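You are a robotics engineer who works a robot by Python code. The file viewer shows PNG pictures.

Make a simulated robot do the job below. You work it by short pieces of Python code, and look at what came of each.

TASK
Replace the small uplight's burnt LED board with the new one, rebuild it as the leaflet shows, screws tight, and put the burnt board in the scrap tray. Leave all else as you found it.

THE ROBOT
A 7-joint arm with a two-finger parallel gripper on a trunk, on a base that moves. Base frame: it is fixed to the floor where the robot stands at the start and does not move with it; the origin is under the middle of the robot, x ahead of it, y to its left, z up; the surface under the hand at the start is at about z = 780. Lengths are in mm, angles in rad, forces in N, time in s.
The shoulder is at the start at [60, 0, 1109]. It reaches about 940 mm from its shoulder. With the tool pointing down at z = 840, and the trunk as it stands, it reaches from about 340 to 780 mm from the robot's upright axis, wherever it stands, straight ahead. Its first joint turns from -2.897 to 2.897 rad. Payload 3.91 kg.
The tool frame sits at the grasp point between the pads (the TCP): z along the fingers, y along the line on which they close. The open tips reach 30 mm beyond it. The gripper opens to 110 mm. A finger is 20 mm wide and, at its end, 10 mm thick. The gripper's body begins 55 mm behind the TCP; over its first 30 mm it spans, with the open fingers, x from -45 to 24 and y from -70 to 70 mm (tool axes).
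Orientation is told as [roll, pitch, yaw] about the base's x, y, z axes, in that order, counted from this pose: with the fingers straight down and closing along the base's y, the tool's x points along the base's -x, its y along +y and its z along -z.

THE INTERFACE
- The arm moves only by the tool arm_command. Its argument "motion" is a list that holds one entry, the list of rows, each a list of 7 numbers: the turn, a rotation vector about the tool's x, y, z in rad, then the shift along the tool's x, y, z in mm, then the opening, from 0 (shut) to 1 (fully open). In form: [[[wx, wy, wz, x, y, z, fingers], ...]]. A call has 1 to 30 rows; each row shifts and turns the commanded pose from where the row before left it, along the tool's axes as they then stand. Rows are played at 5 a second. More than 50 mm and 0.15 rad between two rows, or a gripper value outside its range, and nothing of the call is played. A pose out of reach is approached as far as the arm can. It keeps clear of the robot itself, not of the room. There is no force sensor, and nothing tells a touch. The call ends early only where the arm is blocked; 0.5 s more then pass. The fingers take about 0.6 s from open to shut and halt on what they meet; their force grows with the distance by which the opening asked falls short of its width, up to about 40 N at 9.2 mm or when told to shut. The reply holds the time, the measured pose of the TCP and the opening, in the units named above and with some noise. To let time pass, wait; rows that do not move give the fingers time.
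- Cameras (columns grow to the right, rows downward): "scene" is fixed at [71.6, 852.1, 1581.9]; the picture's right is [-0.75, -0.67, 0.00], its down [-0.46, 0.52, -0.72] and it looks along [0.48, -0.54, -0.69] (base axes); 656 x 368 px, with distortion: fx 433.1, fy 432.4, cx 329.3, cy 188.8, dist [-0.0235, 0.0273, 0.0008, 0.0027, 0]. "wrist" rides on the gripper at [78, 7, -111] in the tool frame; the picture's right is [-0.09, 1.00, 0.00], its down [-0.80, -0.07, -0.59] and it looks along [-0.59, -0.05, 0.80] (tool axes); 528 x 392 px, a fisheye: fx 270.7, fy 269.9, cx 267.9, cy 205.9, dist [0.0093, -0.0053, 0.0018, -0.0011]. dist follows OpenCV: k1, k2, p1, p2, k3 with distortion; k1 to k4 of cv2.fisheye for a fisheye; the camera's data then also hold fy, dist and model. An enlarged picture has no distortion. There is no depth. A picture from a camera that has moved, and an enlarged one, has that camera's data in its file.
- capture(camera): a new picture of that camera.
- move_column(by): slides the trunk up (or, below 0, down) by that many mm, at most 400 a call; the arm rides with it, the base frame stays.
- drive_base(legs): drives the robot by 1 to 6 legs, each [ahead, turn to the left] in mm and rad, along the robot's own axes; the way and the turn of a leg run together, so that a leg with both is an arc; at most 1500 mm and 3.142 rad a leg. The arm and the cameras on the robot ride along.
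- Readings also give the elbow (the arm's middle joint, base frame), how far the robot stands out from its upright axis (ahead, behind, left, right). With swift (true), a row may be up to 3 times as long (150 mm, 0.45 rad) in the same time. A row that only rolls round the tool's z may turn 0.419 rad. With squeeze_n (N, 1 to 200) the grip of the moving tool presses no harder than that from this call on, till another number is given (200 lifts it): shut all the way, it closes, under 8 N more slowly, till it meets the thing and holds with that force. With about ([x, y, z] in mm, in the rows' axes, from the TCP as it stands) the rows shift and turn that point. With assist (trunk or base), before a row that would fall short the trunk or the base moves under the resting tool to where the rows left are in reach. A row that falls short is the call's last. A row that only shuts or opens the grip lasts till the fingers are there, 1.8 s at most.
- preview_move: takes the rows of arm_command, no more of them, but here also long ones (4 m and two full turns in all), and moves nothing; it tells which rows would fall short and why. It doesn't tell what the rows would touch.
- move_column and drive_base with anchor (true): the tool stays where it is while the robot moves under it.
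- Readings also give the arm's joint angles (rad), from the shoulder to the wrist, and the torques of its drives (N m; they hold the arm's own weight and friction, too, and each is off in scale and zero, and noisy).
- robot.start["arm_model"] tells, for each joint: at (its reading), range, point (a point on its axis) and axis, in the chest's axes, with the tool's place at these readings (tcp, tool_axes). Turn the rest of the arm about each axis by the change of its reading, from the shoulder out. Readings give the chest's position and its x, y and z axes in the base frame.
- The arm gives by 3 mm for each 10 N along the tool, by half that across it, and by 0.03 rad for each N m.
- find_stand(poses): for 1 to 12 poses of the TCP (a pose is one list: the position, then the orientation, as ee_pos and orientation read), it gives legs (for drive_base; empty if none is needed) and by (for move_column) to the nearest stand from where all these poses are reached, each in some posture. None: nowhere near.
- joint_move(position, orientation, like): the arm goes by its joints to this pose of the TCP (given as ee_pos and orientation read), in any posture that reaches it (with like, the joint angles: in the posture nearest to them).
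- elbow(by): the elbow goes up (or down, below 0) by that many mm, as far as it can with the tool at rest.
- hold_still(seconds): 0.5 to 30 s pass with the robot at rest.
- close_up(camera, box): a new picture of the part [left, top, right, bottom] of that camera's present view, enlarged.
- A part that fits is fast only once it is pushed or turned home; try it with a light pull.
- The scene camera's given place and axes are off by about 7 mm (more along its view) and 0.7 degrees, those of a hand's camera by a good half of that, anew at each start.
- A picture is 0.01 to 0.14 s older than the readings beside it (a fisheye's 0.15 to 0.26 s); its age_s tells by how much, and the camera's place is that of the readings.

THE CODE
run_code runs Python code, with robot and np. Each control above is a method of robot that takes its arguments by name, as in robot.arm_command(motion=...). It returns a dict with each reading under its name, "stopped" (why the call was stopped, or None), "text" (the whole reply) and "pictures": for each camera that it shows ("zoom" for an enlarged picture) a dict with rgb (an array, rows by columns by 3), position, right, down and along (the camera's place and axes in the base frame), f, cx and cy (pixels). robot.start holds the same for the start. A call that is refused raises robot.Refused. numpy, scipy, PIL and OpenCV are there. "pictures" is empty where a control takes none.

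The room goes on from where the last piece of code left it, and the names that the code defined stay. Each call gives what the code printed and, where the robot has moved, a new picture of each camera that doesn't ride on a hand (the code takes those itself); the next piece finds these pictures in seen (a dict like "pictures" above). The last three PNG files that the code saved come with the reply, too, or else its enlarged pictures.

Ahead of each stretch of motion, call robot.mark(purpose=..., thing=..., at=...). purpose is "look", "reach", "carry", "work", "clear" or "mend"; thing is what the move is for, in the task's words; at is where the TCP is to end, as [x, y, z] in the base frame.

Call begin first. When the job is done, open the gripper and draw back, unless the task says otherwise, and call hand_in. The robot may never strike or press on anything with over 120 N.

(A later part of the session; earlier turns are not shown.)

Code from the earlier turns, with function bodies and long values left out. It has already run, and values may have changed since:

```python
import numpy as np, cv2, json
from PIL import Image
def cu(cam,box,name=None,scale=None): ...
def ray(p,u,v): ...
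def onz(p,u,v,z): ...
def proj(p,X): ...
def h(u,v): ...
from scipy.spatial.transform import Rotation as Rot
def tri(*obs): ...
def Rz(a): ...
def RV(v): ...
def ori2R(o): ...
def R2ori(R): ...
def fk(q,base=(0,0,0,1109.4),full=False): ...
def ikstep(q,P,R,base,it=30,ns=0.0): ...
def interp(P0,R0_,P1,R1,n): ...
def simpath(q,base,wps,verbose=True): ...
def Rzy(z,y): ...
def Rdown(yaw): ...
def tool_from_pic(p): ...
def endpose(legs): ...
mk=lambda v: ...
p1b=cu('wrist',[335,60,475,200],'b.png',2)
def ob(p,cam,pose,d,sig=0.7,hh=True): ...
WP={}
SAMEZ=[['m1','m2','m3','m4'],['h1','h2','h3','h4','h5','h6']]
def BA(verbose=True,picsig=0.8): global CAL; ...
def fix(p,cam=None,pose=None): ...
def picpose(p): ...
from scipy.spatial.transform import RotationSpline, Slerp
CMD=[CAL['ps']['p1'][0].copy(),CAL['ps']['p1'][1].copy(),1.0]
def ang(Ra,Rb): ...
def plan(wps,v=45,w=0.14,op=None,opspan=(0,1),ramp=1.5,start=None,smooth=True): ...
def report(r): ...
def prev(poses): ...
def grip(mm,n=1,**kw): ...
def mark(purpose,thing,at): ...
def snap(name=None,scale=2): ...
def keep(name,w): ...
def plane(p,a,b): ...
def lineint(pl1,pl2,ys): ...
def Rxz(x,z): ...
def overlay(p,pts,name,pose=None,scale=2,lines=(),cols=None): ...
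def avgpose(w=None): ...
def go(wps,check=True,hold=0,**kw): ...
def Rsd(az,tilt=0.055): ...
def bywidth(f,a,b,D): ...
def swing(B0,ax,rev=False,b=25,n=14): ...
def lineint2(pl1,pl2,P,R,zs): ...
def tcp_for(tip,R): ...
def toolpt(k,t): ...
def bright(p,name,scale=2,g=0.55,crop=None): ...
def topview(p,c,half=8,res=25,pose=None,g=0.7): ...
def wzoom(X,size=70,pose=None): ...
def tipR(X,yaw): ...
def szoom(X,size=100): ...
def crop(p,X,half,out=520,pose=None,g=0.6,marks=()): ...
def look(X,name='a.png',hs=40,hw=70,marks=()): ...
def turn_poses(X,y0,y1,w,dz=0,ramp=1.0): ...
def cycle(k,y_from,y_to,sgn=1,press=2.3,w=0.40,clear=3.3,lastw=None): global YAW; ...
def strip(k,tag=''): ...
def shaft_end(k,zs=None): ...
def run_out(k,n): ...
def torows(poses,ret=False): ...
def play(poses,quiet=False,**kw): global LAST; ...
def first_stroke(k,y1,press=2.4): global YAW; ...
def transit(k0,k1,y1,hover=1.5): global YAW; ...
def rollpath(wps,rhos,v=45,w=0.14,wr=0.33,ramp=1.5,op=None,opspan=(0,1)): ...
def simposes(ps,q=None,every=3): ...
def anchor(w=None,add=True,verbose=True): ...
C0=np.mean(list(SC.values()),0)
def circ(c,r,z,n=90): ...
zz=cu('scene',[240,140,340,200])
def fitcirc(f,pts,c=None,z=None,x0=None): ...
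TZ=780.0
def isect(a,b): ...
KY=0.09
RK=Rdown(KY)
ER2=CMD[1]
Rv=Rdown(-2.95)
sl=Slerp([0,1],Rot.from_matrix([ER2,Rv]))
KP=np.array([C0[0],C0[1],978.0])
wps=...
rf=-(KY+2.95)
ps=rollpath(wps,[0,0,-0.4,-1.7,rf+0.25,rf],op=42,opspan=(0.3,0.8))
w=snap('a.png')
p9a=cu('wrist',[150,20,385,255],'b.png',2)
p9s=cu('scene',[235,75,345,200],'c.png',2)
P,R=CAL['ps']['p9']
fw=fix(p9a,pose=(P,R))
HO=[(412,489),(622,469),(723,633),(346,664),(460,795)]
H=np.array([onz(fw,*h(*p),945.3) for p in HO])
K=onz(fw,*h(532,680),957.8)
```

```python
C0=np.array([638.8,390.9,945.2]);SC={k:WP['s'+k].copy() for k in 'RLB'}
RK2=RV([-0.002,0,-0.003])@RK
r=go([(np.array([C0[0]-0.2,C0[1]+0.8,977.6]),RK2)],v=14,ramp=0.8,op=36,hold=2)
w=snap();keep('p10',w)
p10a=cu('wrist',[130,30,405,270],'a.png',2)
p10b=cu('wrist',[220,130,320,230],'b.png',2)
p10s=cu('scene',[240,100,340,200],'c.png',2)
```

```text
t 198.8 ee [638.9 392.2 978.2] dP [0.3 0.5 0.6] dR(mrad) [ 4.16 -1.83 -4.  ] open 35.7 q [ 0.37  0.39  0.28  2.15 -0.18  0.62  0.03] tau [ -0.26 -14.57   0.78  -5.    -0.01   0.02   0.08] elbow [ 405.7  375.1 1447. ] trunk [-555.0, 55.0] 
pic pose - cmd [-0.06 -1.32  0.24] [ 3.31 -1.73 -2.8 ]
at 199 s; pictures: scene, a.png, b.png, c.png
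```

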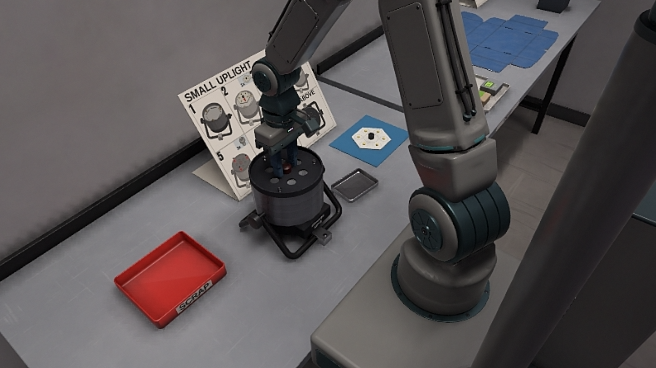

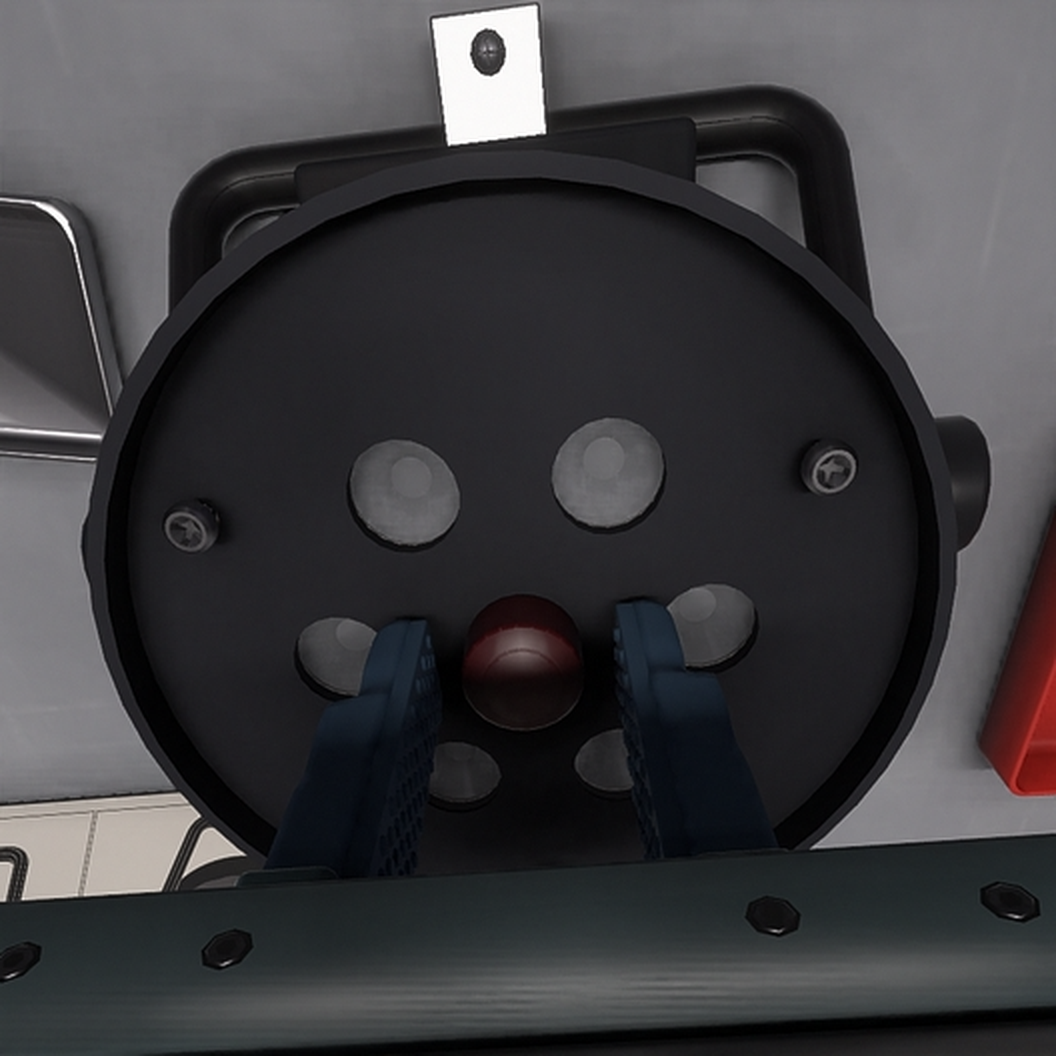

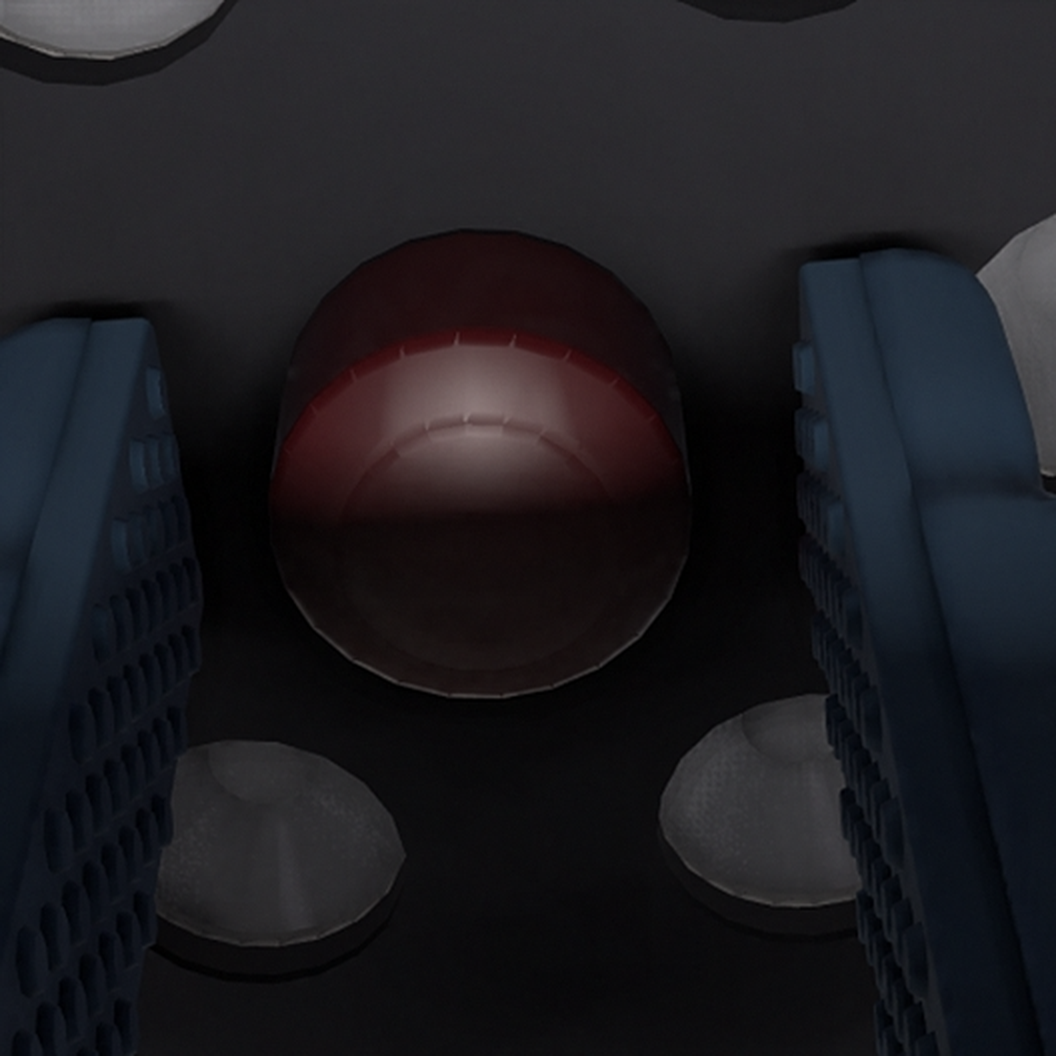

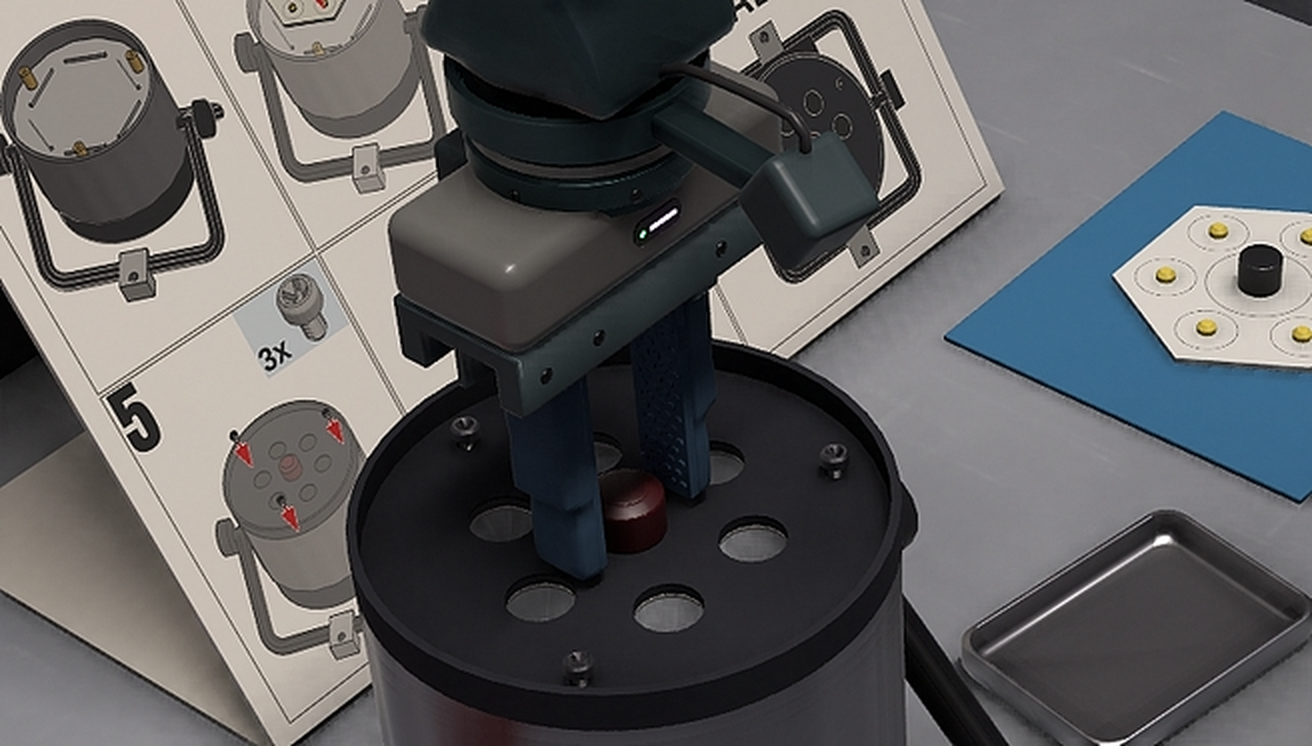

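```python
I3=(np.zeros(3),np.eye(3))
def tool_ray_z(p,uv,z,hh=True):
    f=fix(p,pose=I3);return onz(f,*(h(*uv) if hh else uv),z)
print('knob in tool',tool_ray_z(p10b,(481,515),20.2),'pads mid',(tool_ray_z(p10b,(150,320),29.4)+tool_ray_z(p10b,(800,265),29.4))/2)
ob(p10a,'w','p10',dict(uR=(187,529),uL=(832,471),clamp=(488,51)),0.8)
ob(p10s,'s','p10',{'T_a+':(546,375),'T_b+':(599,337),'T_b-':(721,248),'T_led':(643,233)},0.7)
BA(False);P,R=CAL['ps']['p10'];print(P,P-CMD[0],1000*Rot.from_matrix(R@CMD[1].T).as_rotvec())
r=grip(0,squeeze_n=25)
w=snap();keep('p11',w);COVER_CMD=(CMD[0].copy(),CMD[1].copy())
ref_w=cu('wrist',[130,30,405,270]);ref_s=cu('scene',[240,140,340,200])
mark('work','cover',CMD[0]+[0,0,7])
r=go([(CMD[0]+[0,0,7],None)],v=2.0,ramp=0.5,hold=2)
a=cu('scene',[240,140,340,200]);bright(a,'a.png',g=.6)
b=cu('wrist',[130,30,405,270]);bright(b,'b.png',g=.6)
```

```text
knob in tool [ 0.18 -0.33 20.2 ] pads mid [ 9.3   0.01 29.4 ]
[638.9  391.26 978.5 ] [ 0.3  -0.44  0.9 ] [ 3.81 -1.86 -3.21]
t 199.7 ee [638.9 392.2 978.3] dP [0.3 0.5 0.7] dR(mrad) [ 2.17 -2.   -4.  ] open 23.1 q [ 0.37  0.39  0.28  2.15 -0.18  0.62  0.03] tau [  0.27 -14.45   1.34  -4.86   0.12  -0.03  -0.01] elbow [ 405.7  375.1 1447. ] trunk [-555.0, 55.0] 
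pic pose - cmd [-0.01 -1.22  0.36] [ 2.84 -1.83 -2.78]
t 201.4 ee [638.9 391.8 984. ] dP [ 0.3  0.1 -0.6] dR(mrad) [ 2.17 -2.   -4.  ] open 23.1 q [ 0.37  0.38  0.28  2.15 -0.17  0.63  0.02] tau [ -0.47 -14.79   0.92  -5.31  -0.1    0.06   0.05] elbow [ 400.7  374.3 1447.8] trunk [-555.0, 55.0]
at 201 s; pictures: scene, a.png, b.png
```

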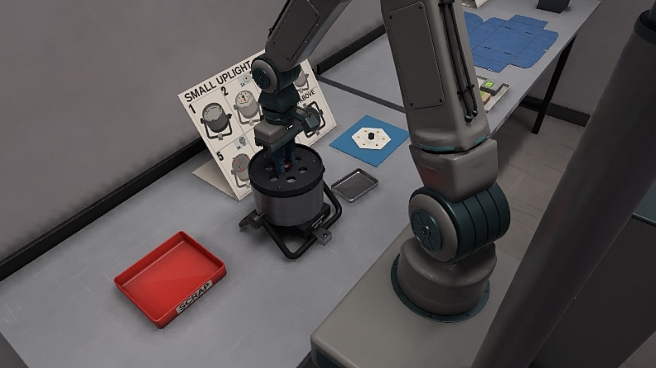

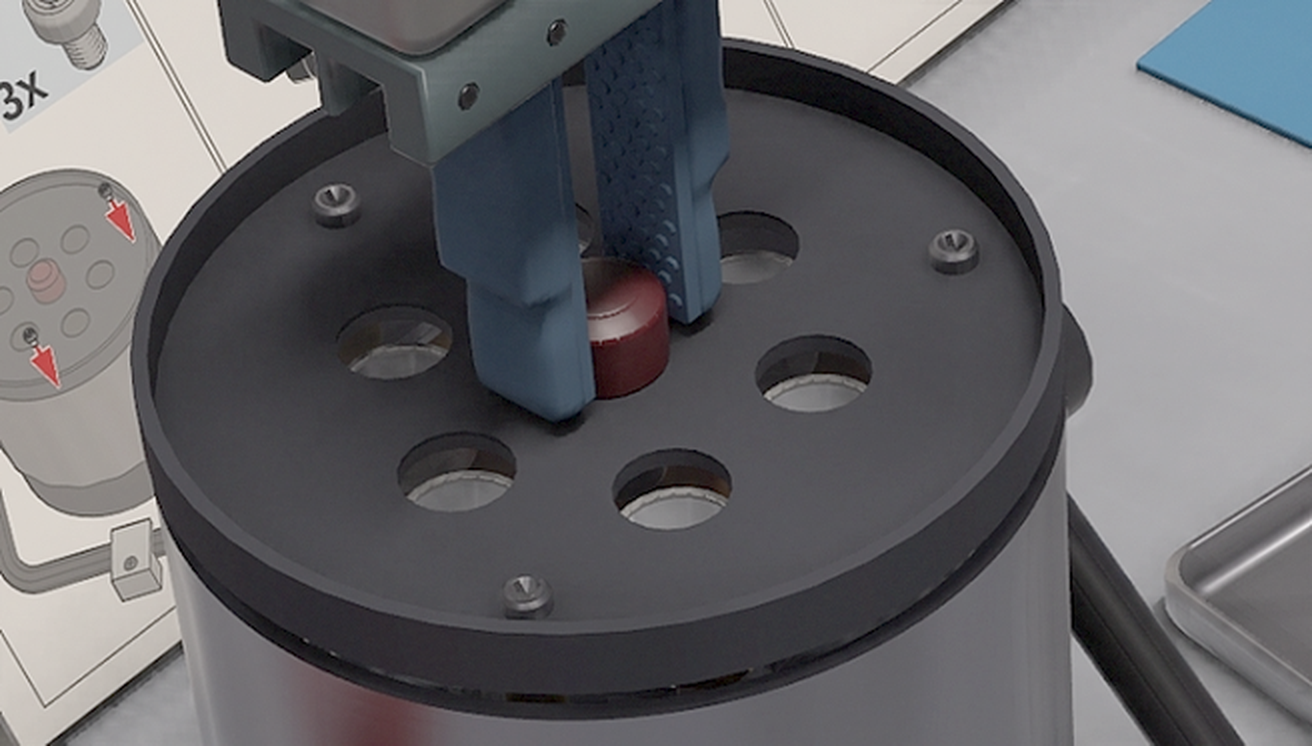

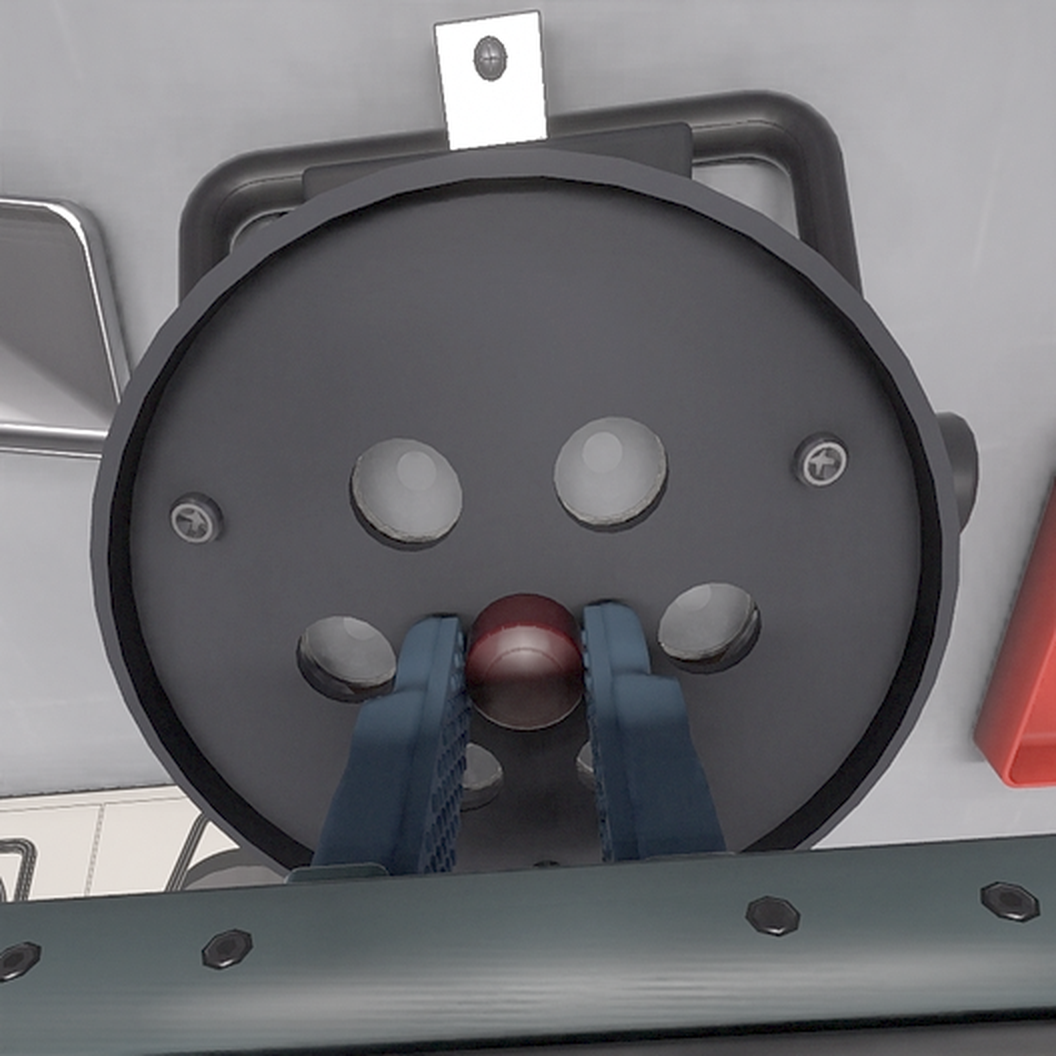

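```python
lift7_w,lift7_s=b,a
DP=np.array([590,177.7,827.7]);c0=CMD[0].copy()
mark('carry','cover',DP)
r=go([(c0+[0,0,9],None)],v=3.5,ramp=0,quiet=True)
wps=[(c0+[0,0,30],None),((625,320,1022),None),((596,200,1000),None),((DP[0],DP[1],930),None),(DP+[0,0,16],None)]
r=go(wps,v=26,ramp=3,hold=2)
w=snap('a.png');keep('p12',w)
a=cu('scene',[300,135,410,215]);bright(a,'b.png',g=.7)
open_s=cu('scene',[240,140,340,200]);bright(open_s,'c.png',g=.8)
```

```text
t 206.3 ee [588.9 179.1 844.5] dP [-1.1  1.4  0.8] dR(mrad) [ 2.17 -2.   -4.  ] open 23.1 q [ 0.73  0.73  0.08  2.09 -0.17  0.33 -0.52] tau [ -0.45 -19.16   0.71  -3.01  -0.04   0.04   0.07] elbow [ 454.9  244.7 1369. ] trunk [-555.0, 55.0] 
pic pose - cmd [-0.72  0.21  0.19] [ 2.11 -0.83 -2.64]
at 206 s; pictures: scene, a.png, b.png, c.png
```

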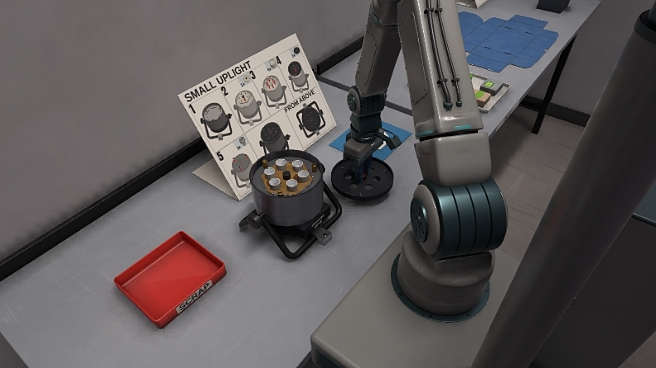

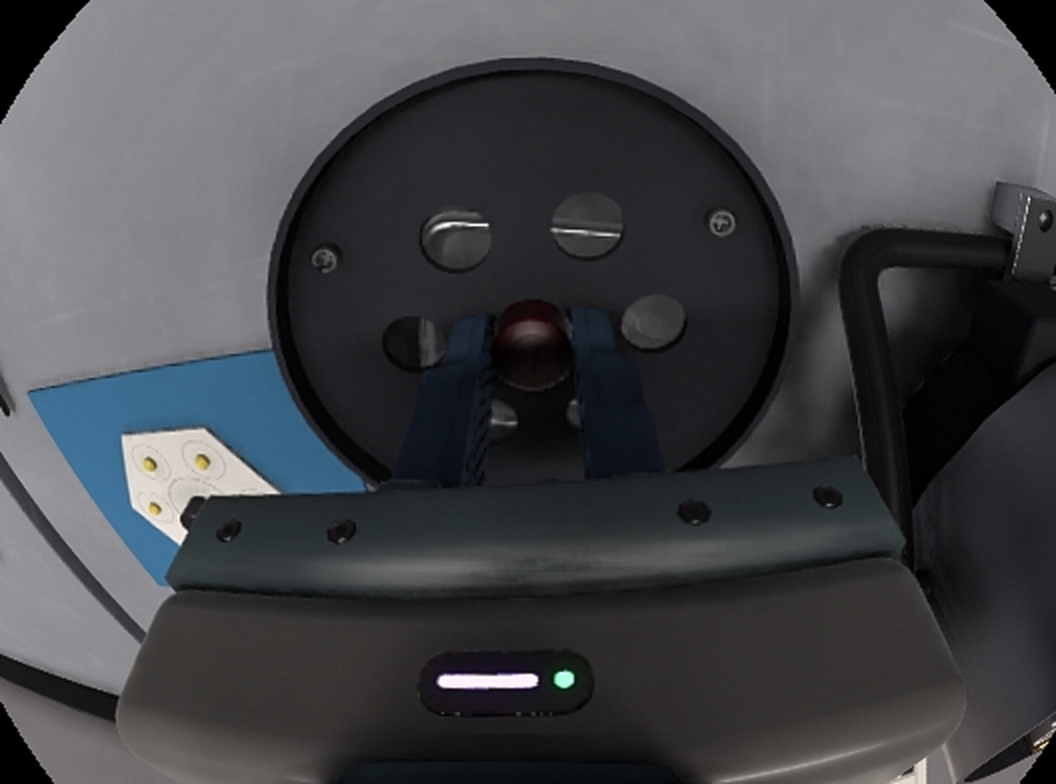

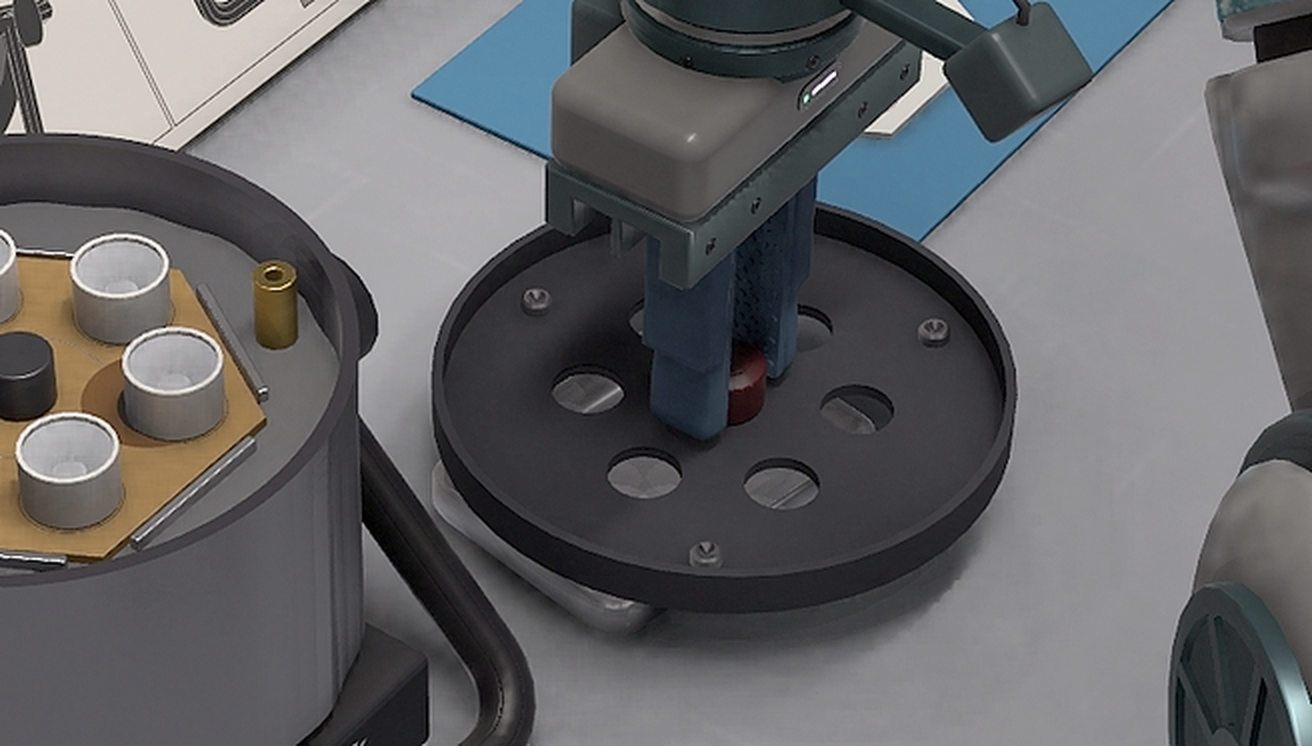

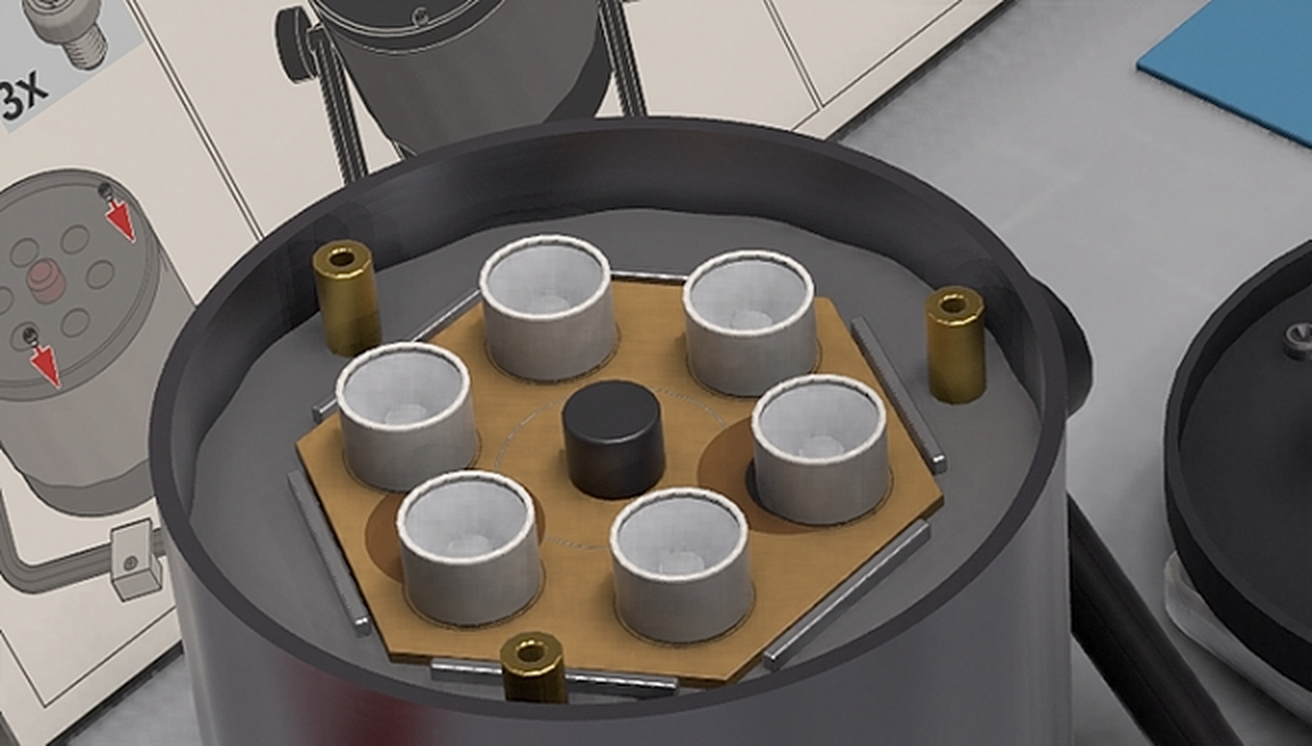

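```python
r=go([(DP+[0.8,-0.8,-1.3],None)],v=5,ramp=2,hold=1)
w1_=cu('wrist',[130,30,405,270])
r=play([(CMD[0],CMD[1],o/110) for o in (27,36,36,36)])
w=snap();keep('p13',w);DISH_CMD=(CMD[0].copy(),CMD[1].copy())
b=cu('wrist',[130,30,405,270]);bright(b,'a.png',g=.6);dish_w=b
a=cu('scene',[310,140,410,215]);bright(a,'b.png',g=.7);dish_s=a
```

```text
t 207.8 ee [589.4 176.4 833.5] dP [-1.4 -0.5  7.1] dR(mrad) [ 8.41 -4.48 -2.98] open 23.2 q [ 0.73  0.76  0.08  2.08 -0.17  0.31 -0.52] tau [ -0.51 -13.91   0.39  -2.16  -0.06  -0.43   0.05] elbow [ 463.1  238.9 1358.1] trunk [-555.0, 55.0] 
t 209.0 ee [590.  177.4 829.4] dP [-0.8  0.5  3. ] dR(mrad) [11.31 -3.22 -1.98] open 36.3 q [ 0.73  0.77  0.09  2.08 -0.17  0.3  -0.52] tau [  0.35 -15.22   0.07  -2.23  -0.2   -0.26   0.  ] elbow [ 467.1  240.3 1358.3] trunk [-555.0, 55.0] 
pic pose - cmd [ 0.46 -0.26  4.29] [ 7.51 -3.39 -0.97]
at 209 s; pictures: scene, a.png, b.png
```

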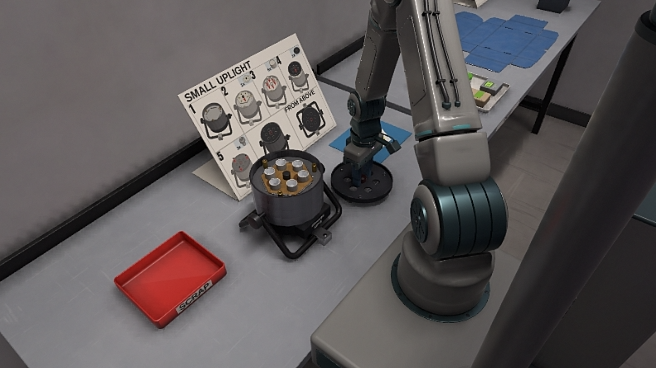

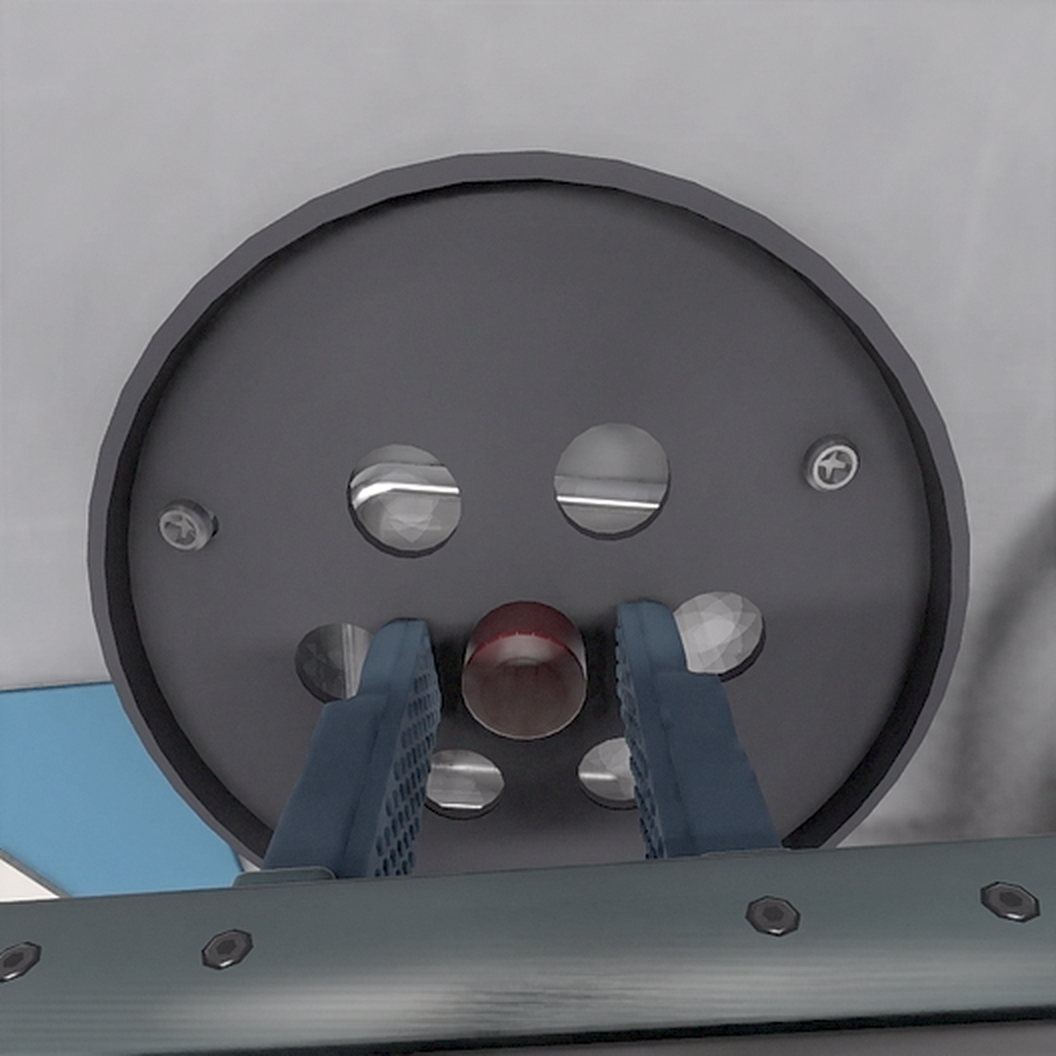

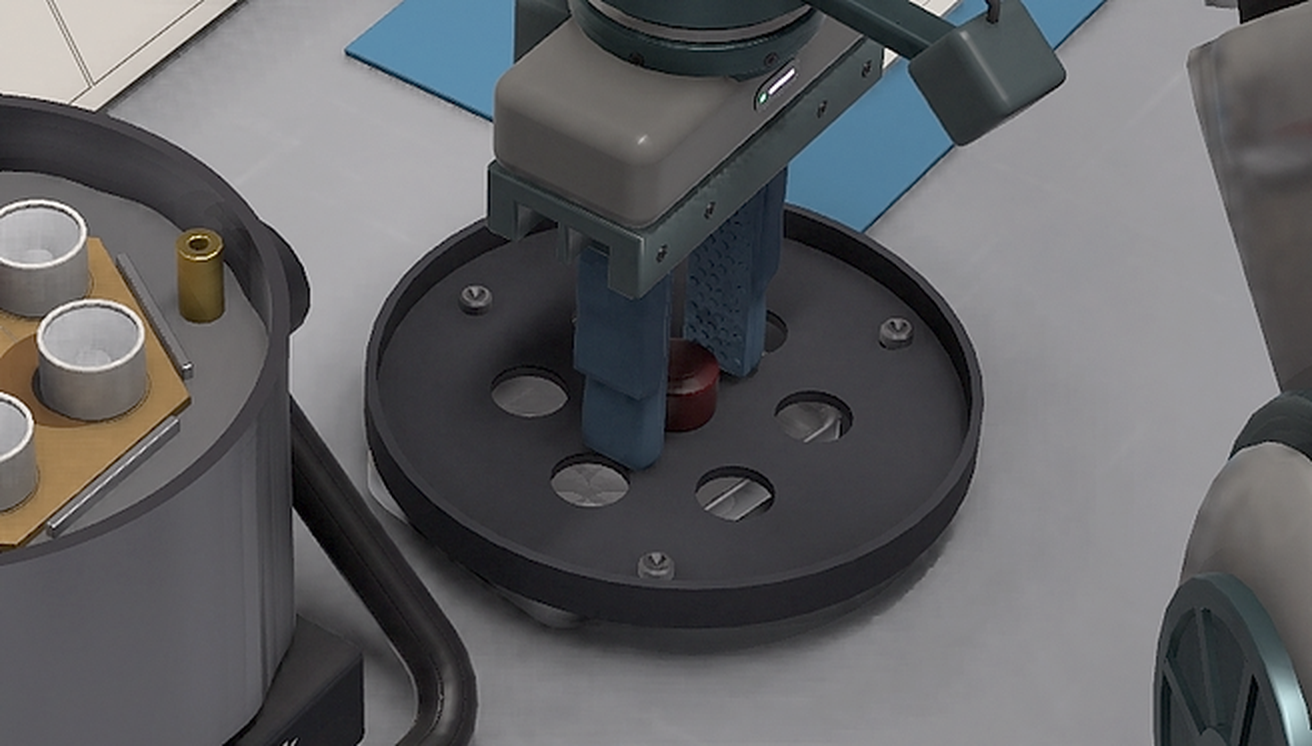

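```python
ob(dish_s,'s','p13',{'T_a+':(662,253),'T_b+':(710,210),'T_b-':(822,108),'T_a-':(867,69),'T_led':(763,98)},0.7);BA(False)
P,R=CAL['ps']['p13'];print(P,1000*Rot.from_matrix(R@CMD[1].T).as_rotvec())
fw=fix(dish_w,pose=(P,R));fs=fix(dish_s)
for n,a,b in (('R',(181,527),(896,327)),('L',(834,467),(656,561)),('hFR',(405,500),(814,416)),('hFL',(612,481),(735,493)),('hL',(714,636),(590,481))):
    print(n,tri((fw,h(*a)),(fs,h(*b))))
for z in (800,802,804,806,808): print(z,onz(fs,*h(476,294),z))
a=wzoom(np.array([562,118,802.]),70);b=wzoom(np.array([552,231,806.]),70)
Image.fromarray(np.hstack([crop(a,[562,118,802.],110,g=.5),crop(b,[552,231,806.],110,g=.5)])).save('a.png')
a=cu('scene',[335,165,395,205]);bright(a,'b.png',g=.55)
```

```text
[590.86 177.25 830.01] [ 8.78 -3.25 -1.36]
R (array([564.13, 115.15, 801.  ]), [0.27, 0.27])
L (array([553.2 , 230.68, 803.88]), [0.03, 0.03])
hFR (array([560.22, 155.96, 798.58]), [0.14, 0.14])
hFL (array([557.  , 193.36, 798.85]), [0.12, 0.12])
hL (array([587.84, 215.57, 799.39]), [0.06, 0.06])
800 [659.08 179.95 800.  ]
802 [657.57 181.69 802.  ]
804 [656.05 183.43 804.  ]
806 [654.54 185.17 806.  ]
808 [653.02 186.91 808.  ]
at 209 s; pictures: a.png, b.png
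```

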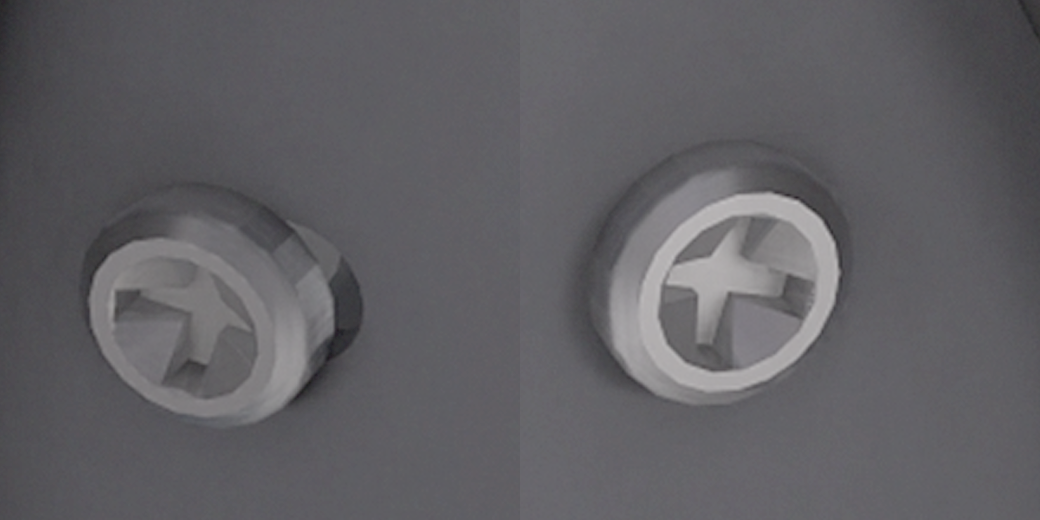

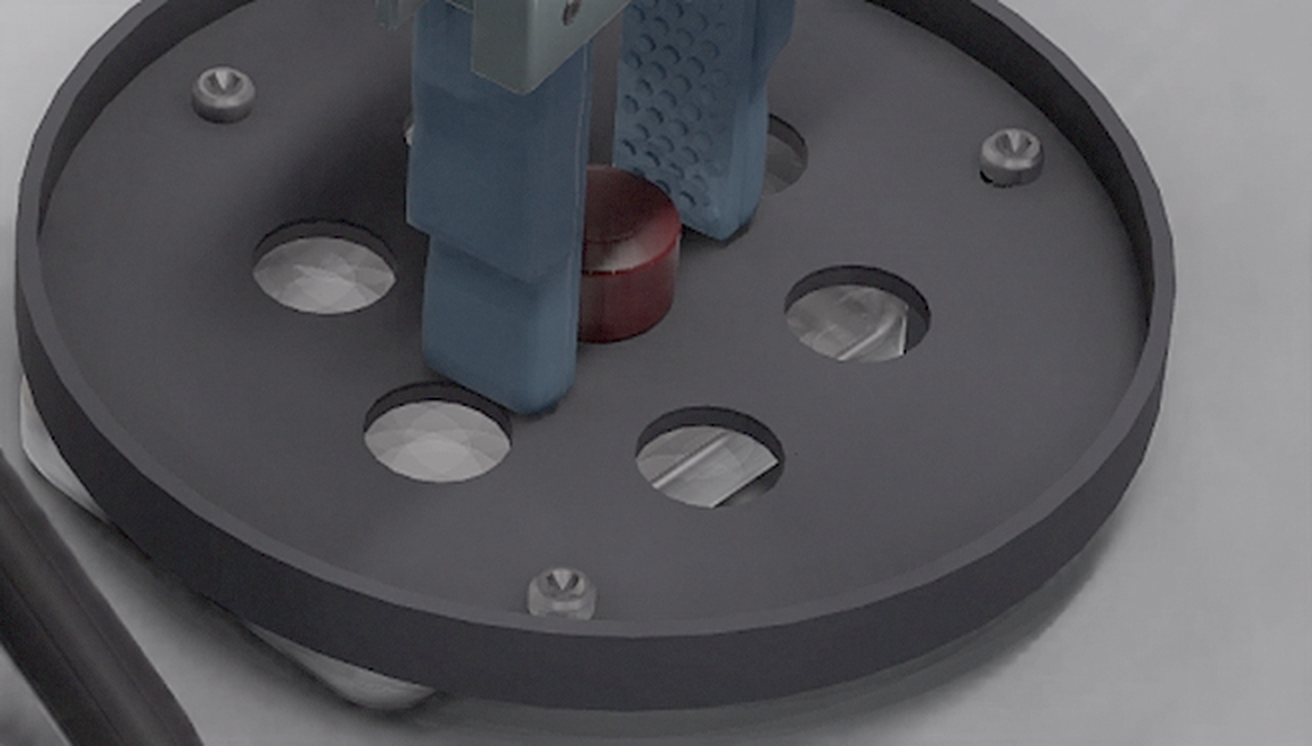

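```python
f=fix(open_s)
print('housing rim',fitcirc(f,[(630,116),(149,450),(1067,390),(600,719),(300,655),(900,632),(880,157),(300,218)],c=C0,x0=[81,940,0,0]))
print('knob top',fitcirc(f,[(610,380),(562,413),(662,410),(612,445)],c=C0,x0=[9,935,0,0]))
print('knob foot',fitcirc(f,[(612,497),(566,468),(665,464),(580,488),(648,487)],c=C0,x0=[9,920,0,0]))
for z in (920,922,924,926):
    Hx=np.array([onz(f,*h(*p),z) for p in [(297,440),(390,655),(735,680),(942,497),(828,297)]]);print(z,np.linalg.norm(Hx[:,:2]-C0[:2],axis=1),np.degrees(np.arctan2(Hx[:,1]-C0[1],Hx[:,0]-C0[0])))
LT=[(545,277),(749,293),(819,420),(679,535),(467,518),(403,385)]
for z in (936,938,940,942):
    Hx=np.array([onz(f,*h(*p),z) for p in LT]);print(z,Hx.mean(0),np.linalg.norm(Hx[:,:2]-Hx.mean(0)[:2],axis=1),np.degrees(np.arctan2(Hx[:,1]-C0[1],Hx[:,0]-C0[0])))
print('lens dia',np.linalg.norm(onz(f,*h(610,535),940)-onz(f,*h(748,535),940)))
for z in (938,940,942): print(z,[onz(f,*h(*p),z)-SC[k] for k,p in (('B',(342,258)),('R',(954,303)),('L',(532,652)))])
a=cu('scene',[100,220,240,335],'a.png',2)
```

```text
housing rim (array([ 81.6 , 940.74,   0.  ,   0.  ]), array([-0.01,  0.5 ,  0.14,  0.1 , -0.33, -0.13,  0.69, -0.96]))
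knob top (array([  8.92, 937.57,   0.  ,   0.  ]), array([-0.05,  0.08,  0.03, -0.05]))
knob foot (array([  9.04, 925.33,   0.  ,   0.  ]), array([ 0.13,  0.3 , -0.41,  0.14, -0.17]))
920 [61.7  57.76 56.42 58.82 63.25] [  30.35   92.32  157.52 -141.43  -81.64]
922 [60.76 59.09 58.39 59.15 61.43] [  32.33   93.95  156.89 -143.54  -83.05]
924 [59.91 60.47 60.37 59.57 59.64] [  34.36   95.5   156.3  -145.63  -84.54]
926 [59.12 61.88 62.36 60.06 57.9 ] [  36.45   96.98  155.74 -147.69  -86.12]
936 [642.31 388.16 936.  ] [38.37 38.24 38.22 38.28 38.23 38.39] [ -26.21  -80.54 -138.75  156.7    90.14   28.42]
938 [640.53 389.62 938.  ] [38.25 38.12 38.1  38.16 38.11 38.26] [ -25.48  -82.73 -142.21  155.7    92.91   31.54]
940 [638.74 391.08 940.  ] [38.13 38.   37.98 38.04 37.99 38.14] [ -24.66  -85.13 -145.6   154.81   95.47   34.8 ]
942 [636.95 392.54 942.  ] [38.01 37.88 37.86 37.92 37.87 38.02] [ -23.73  -87.75 -148.89  154.01   97.84   38.18]
lens dia 24.110226595805084
938 [array([  2.88,  -1.73, -10.93]), array([  2.36,  -2.54, -10.94]), array([  2.4 ,  -1.7 , -10.95])]
940 [array([ 0.88, -0.29, -8.93]), array([ 0.66, -0.89, -8.94]), array([ 0.74, -0.41, -8.95])]
942 [array([-1.12,  1.15, -6.93]), array([-1.04,  0.76, -6.94]), array([-0.93,  0.88, -6.95])]
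at 209 s; pictures: a.png
```

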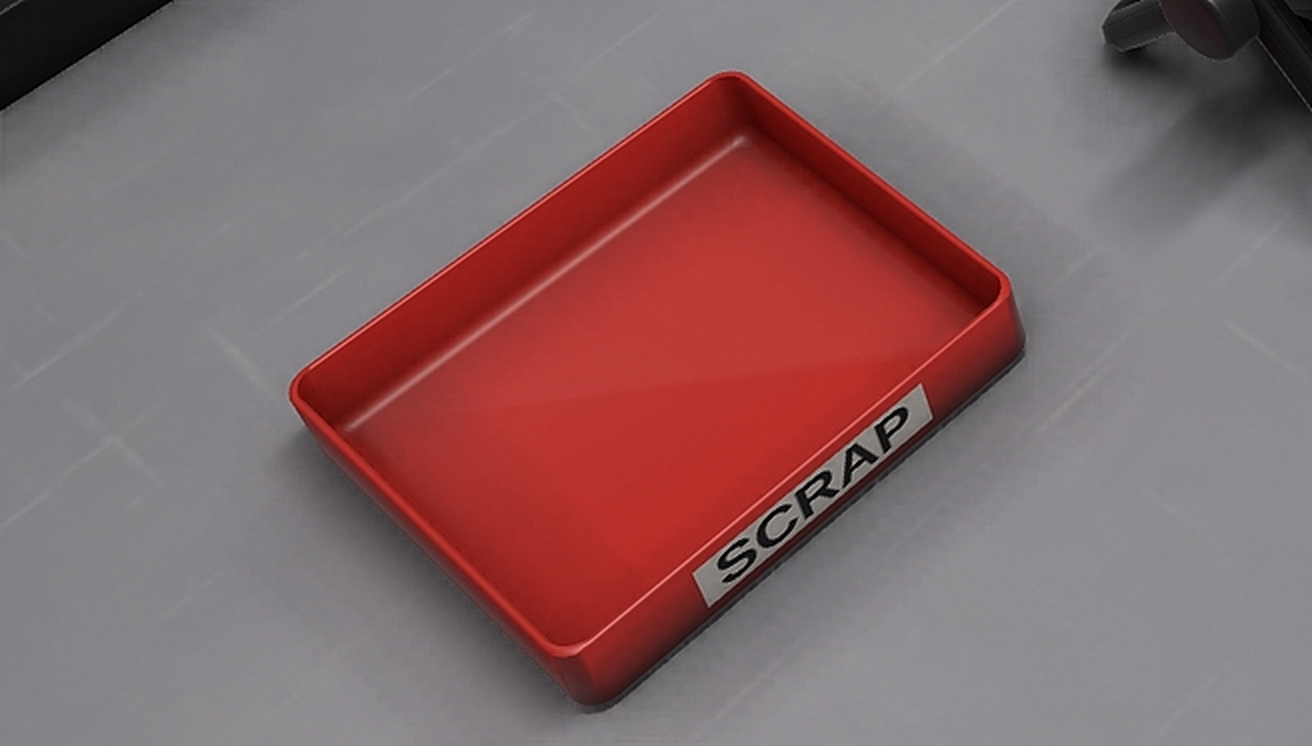

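```python
f=fix(a)
print(onz(f,*h(597,712),TZ),[onz(f,*h(572,660),z) for z in (800,805,810)])
E=[[onz(f,*h(*p),805) for p in e] for e in (((297,378),(712,77)),((745,74),(1003,269)),((1010,297),(590,652)),((553,654),(292,402)))]
TC=np.array([isect(E[i],E[(i+1)%4]) for i in range(4)]);print(TC,TC.mean(0),[np.linalg.norm(TC[i]-TC[i-1]) for i in range(4)],[np.degrees(np.arctan2(*(TC[i]-TC[i-1])[1::-1])) for i in range(4)])
c0=CMD[0].copy()
mark('clear','cover',c0+[0,0,40])
r=go([(c0+[0,0,22],None)],v=9,ramp=0,quiet=True)
BP=np.array([C0[0],C0[1],956.7])
mark('reach','burnt board',BP)
wps=[(c0+[0,5,90],None),((600,225,985),None),((630,345,1010),None),(BP+[0,0.5,30],None)]
r=go(wps,op=25,opspan=(0.2,0.7),hold=2)
w=snap();keep('p14',w);anchor(w)
p14a=cu('wrist',[150,30,385,255],'a.png',2)
a=cu('scene',[310,140,410,215]);bright(a,'b.png',g=.6);dish_s2=a
p14s=cu('scene',[240,100,340,200],'c.png',2)
```

```text
[620.58 771.13 780.  ] [array([627.78, 769.  , 800.  ]), array([624.19, 769.55, 805.  ]), array([620.6 , 770.09, 810.  ])]
[[795.28 600.62 805.  ]
 [634.51 590.12 805.  ]
 [621.97 771.85 805.  ]
 [783.43 782.06 805.  ]] [708.8  686.16 805.  ] [np.float64(181.82538840146654), np.float64(161.11846153547293), np.float64(182.16765722105023), np.float64(161.7782998509393)] [np.float64(-86.2616748528829), np.float64(-176.26320100867082), np.float64(93.9457434949907), np.float64(3.616009159081229)]
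t 212.3 ee [639.3 392.6 987.6] dP [0.5 1.2 0.9] dR(mrad) [-4.23  2.47 -4.99] open 25.0 q [ 0.33  0.37  0.24  2.15 -0.16  0.64  0.01] tau [  0.04 -14.74   1.21  -4.57   0.07  -0.12   0.02] elbow [ 400.2  375.1 1451.6] trunk [-555.0, 55.0] 
pic pose - cmd [ 0.58 -0.05 -1.12] [-4.91  2.44 -2.82]
anchor [ 0.08  0.09 -0.03 -0.54  0.16 -0.45] | residual now [ 0.34  0.48 -0.04] [-4.37  2.06 -3.28]
at 212 s; pictures: scene, a.png, b.png, c.png
```

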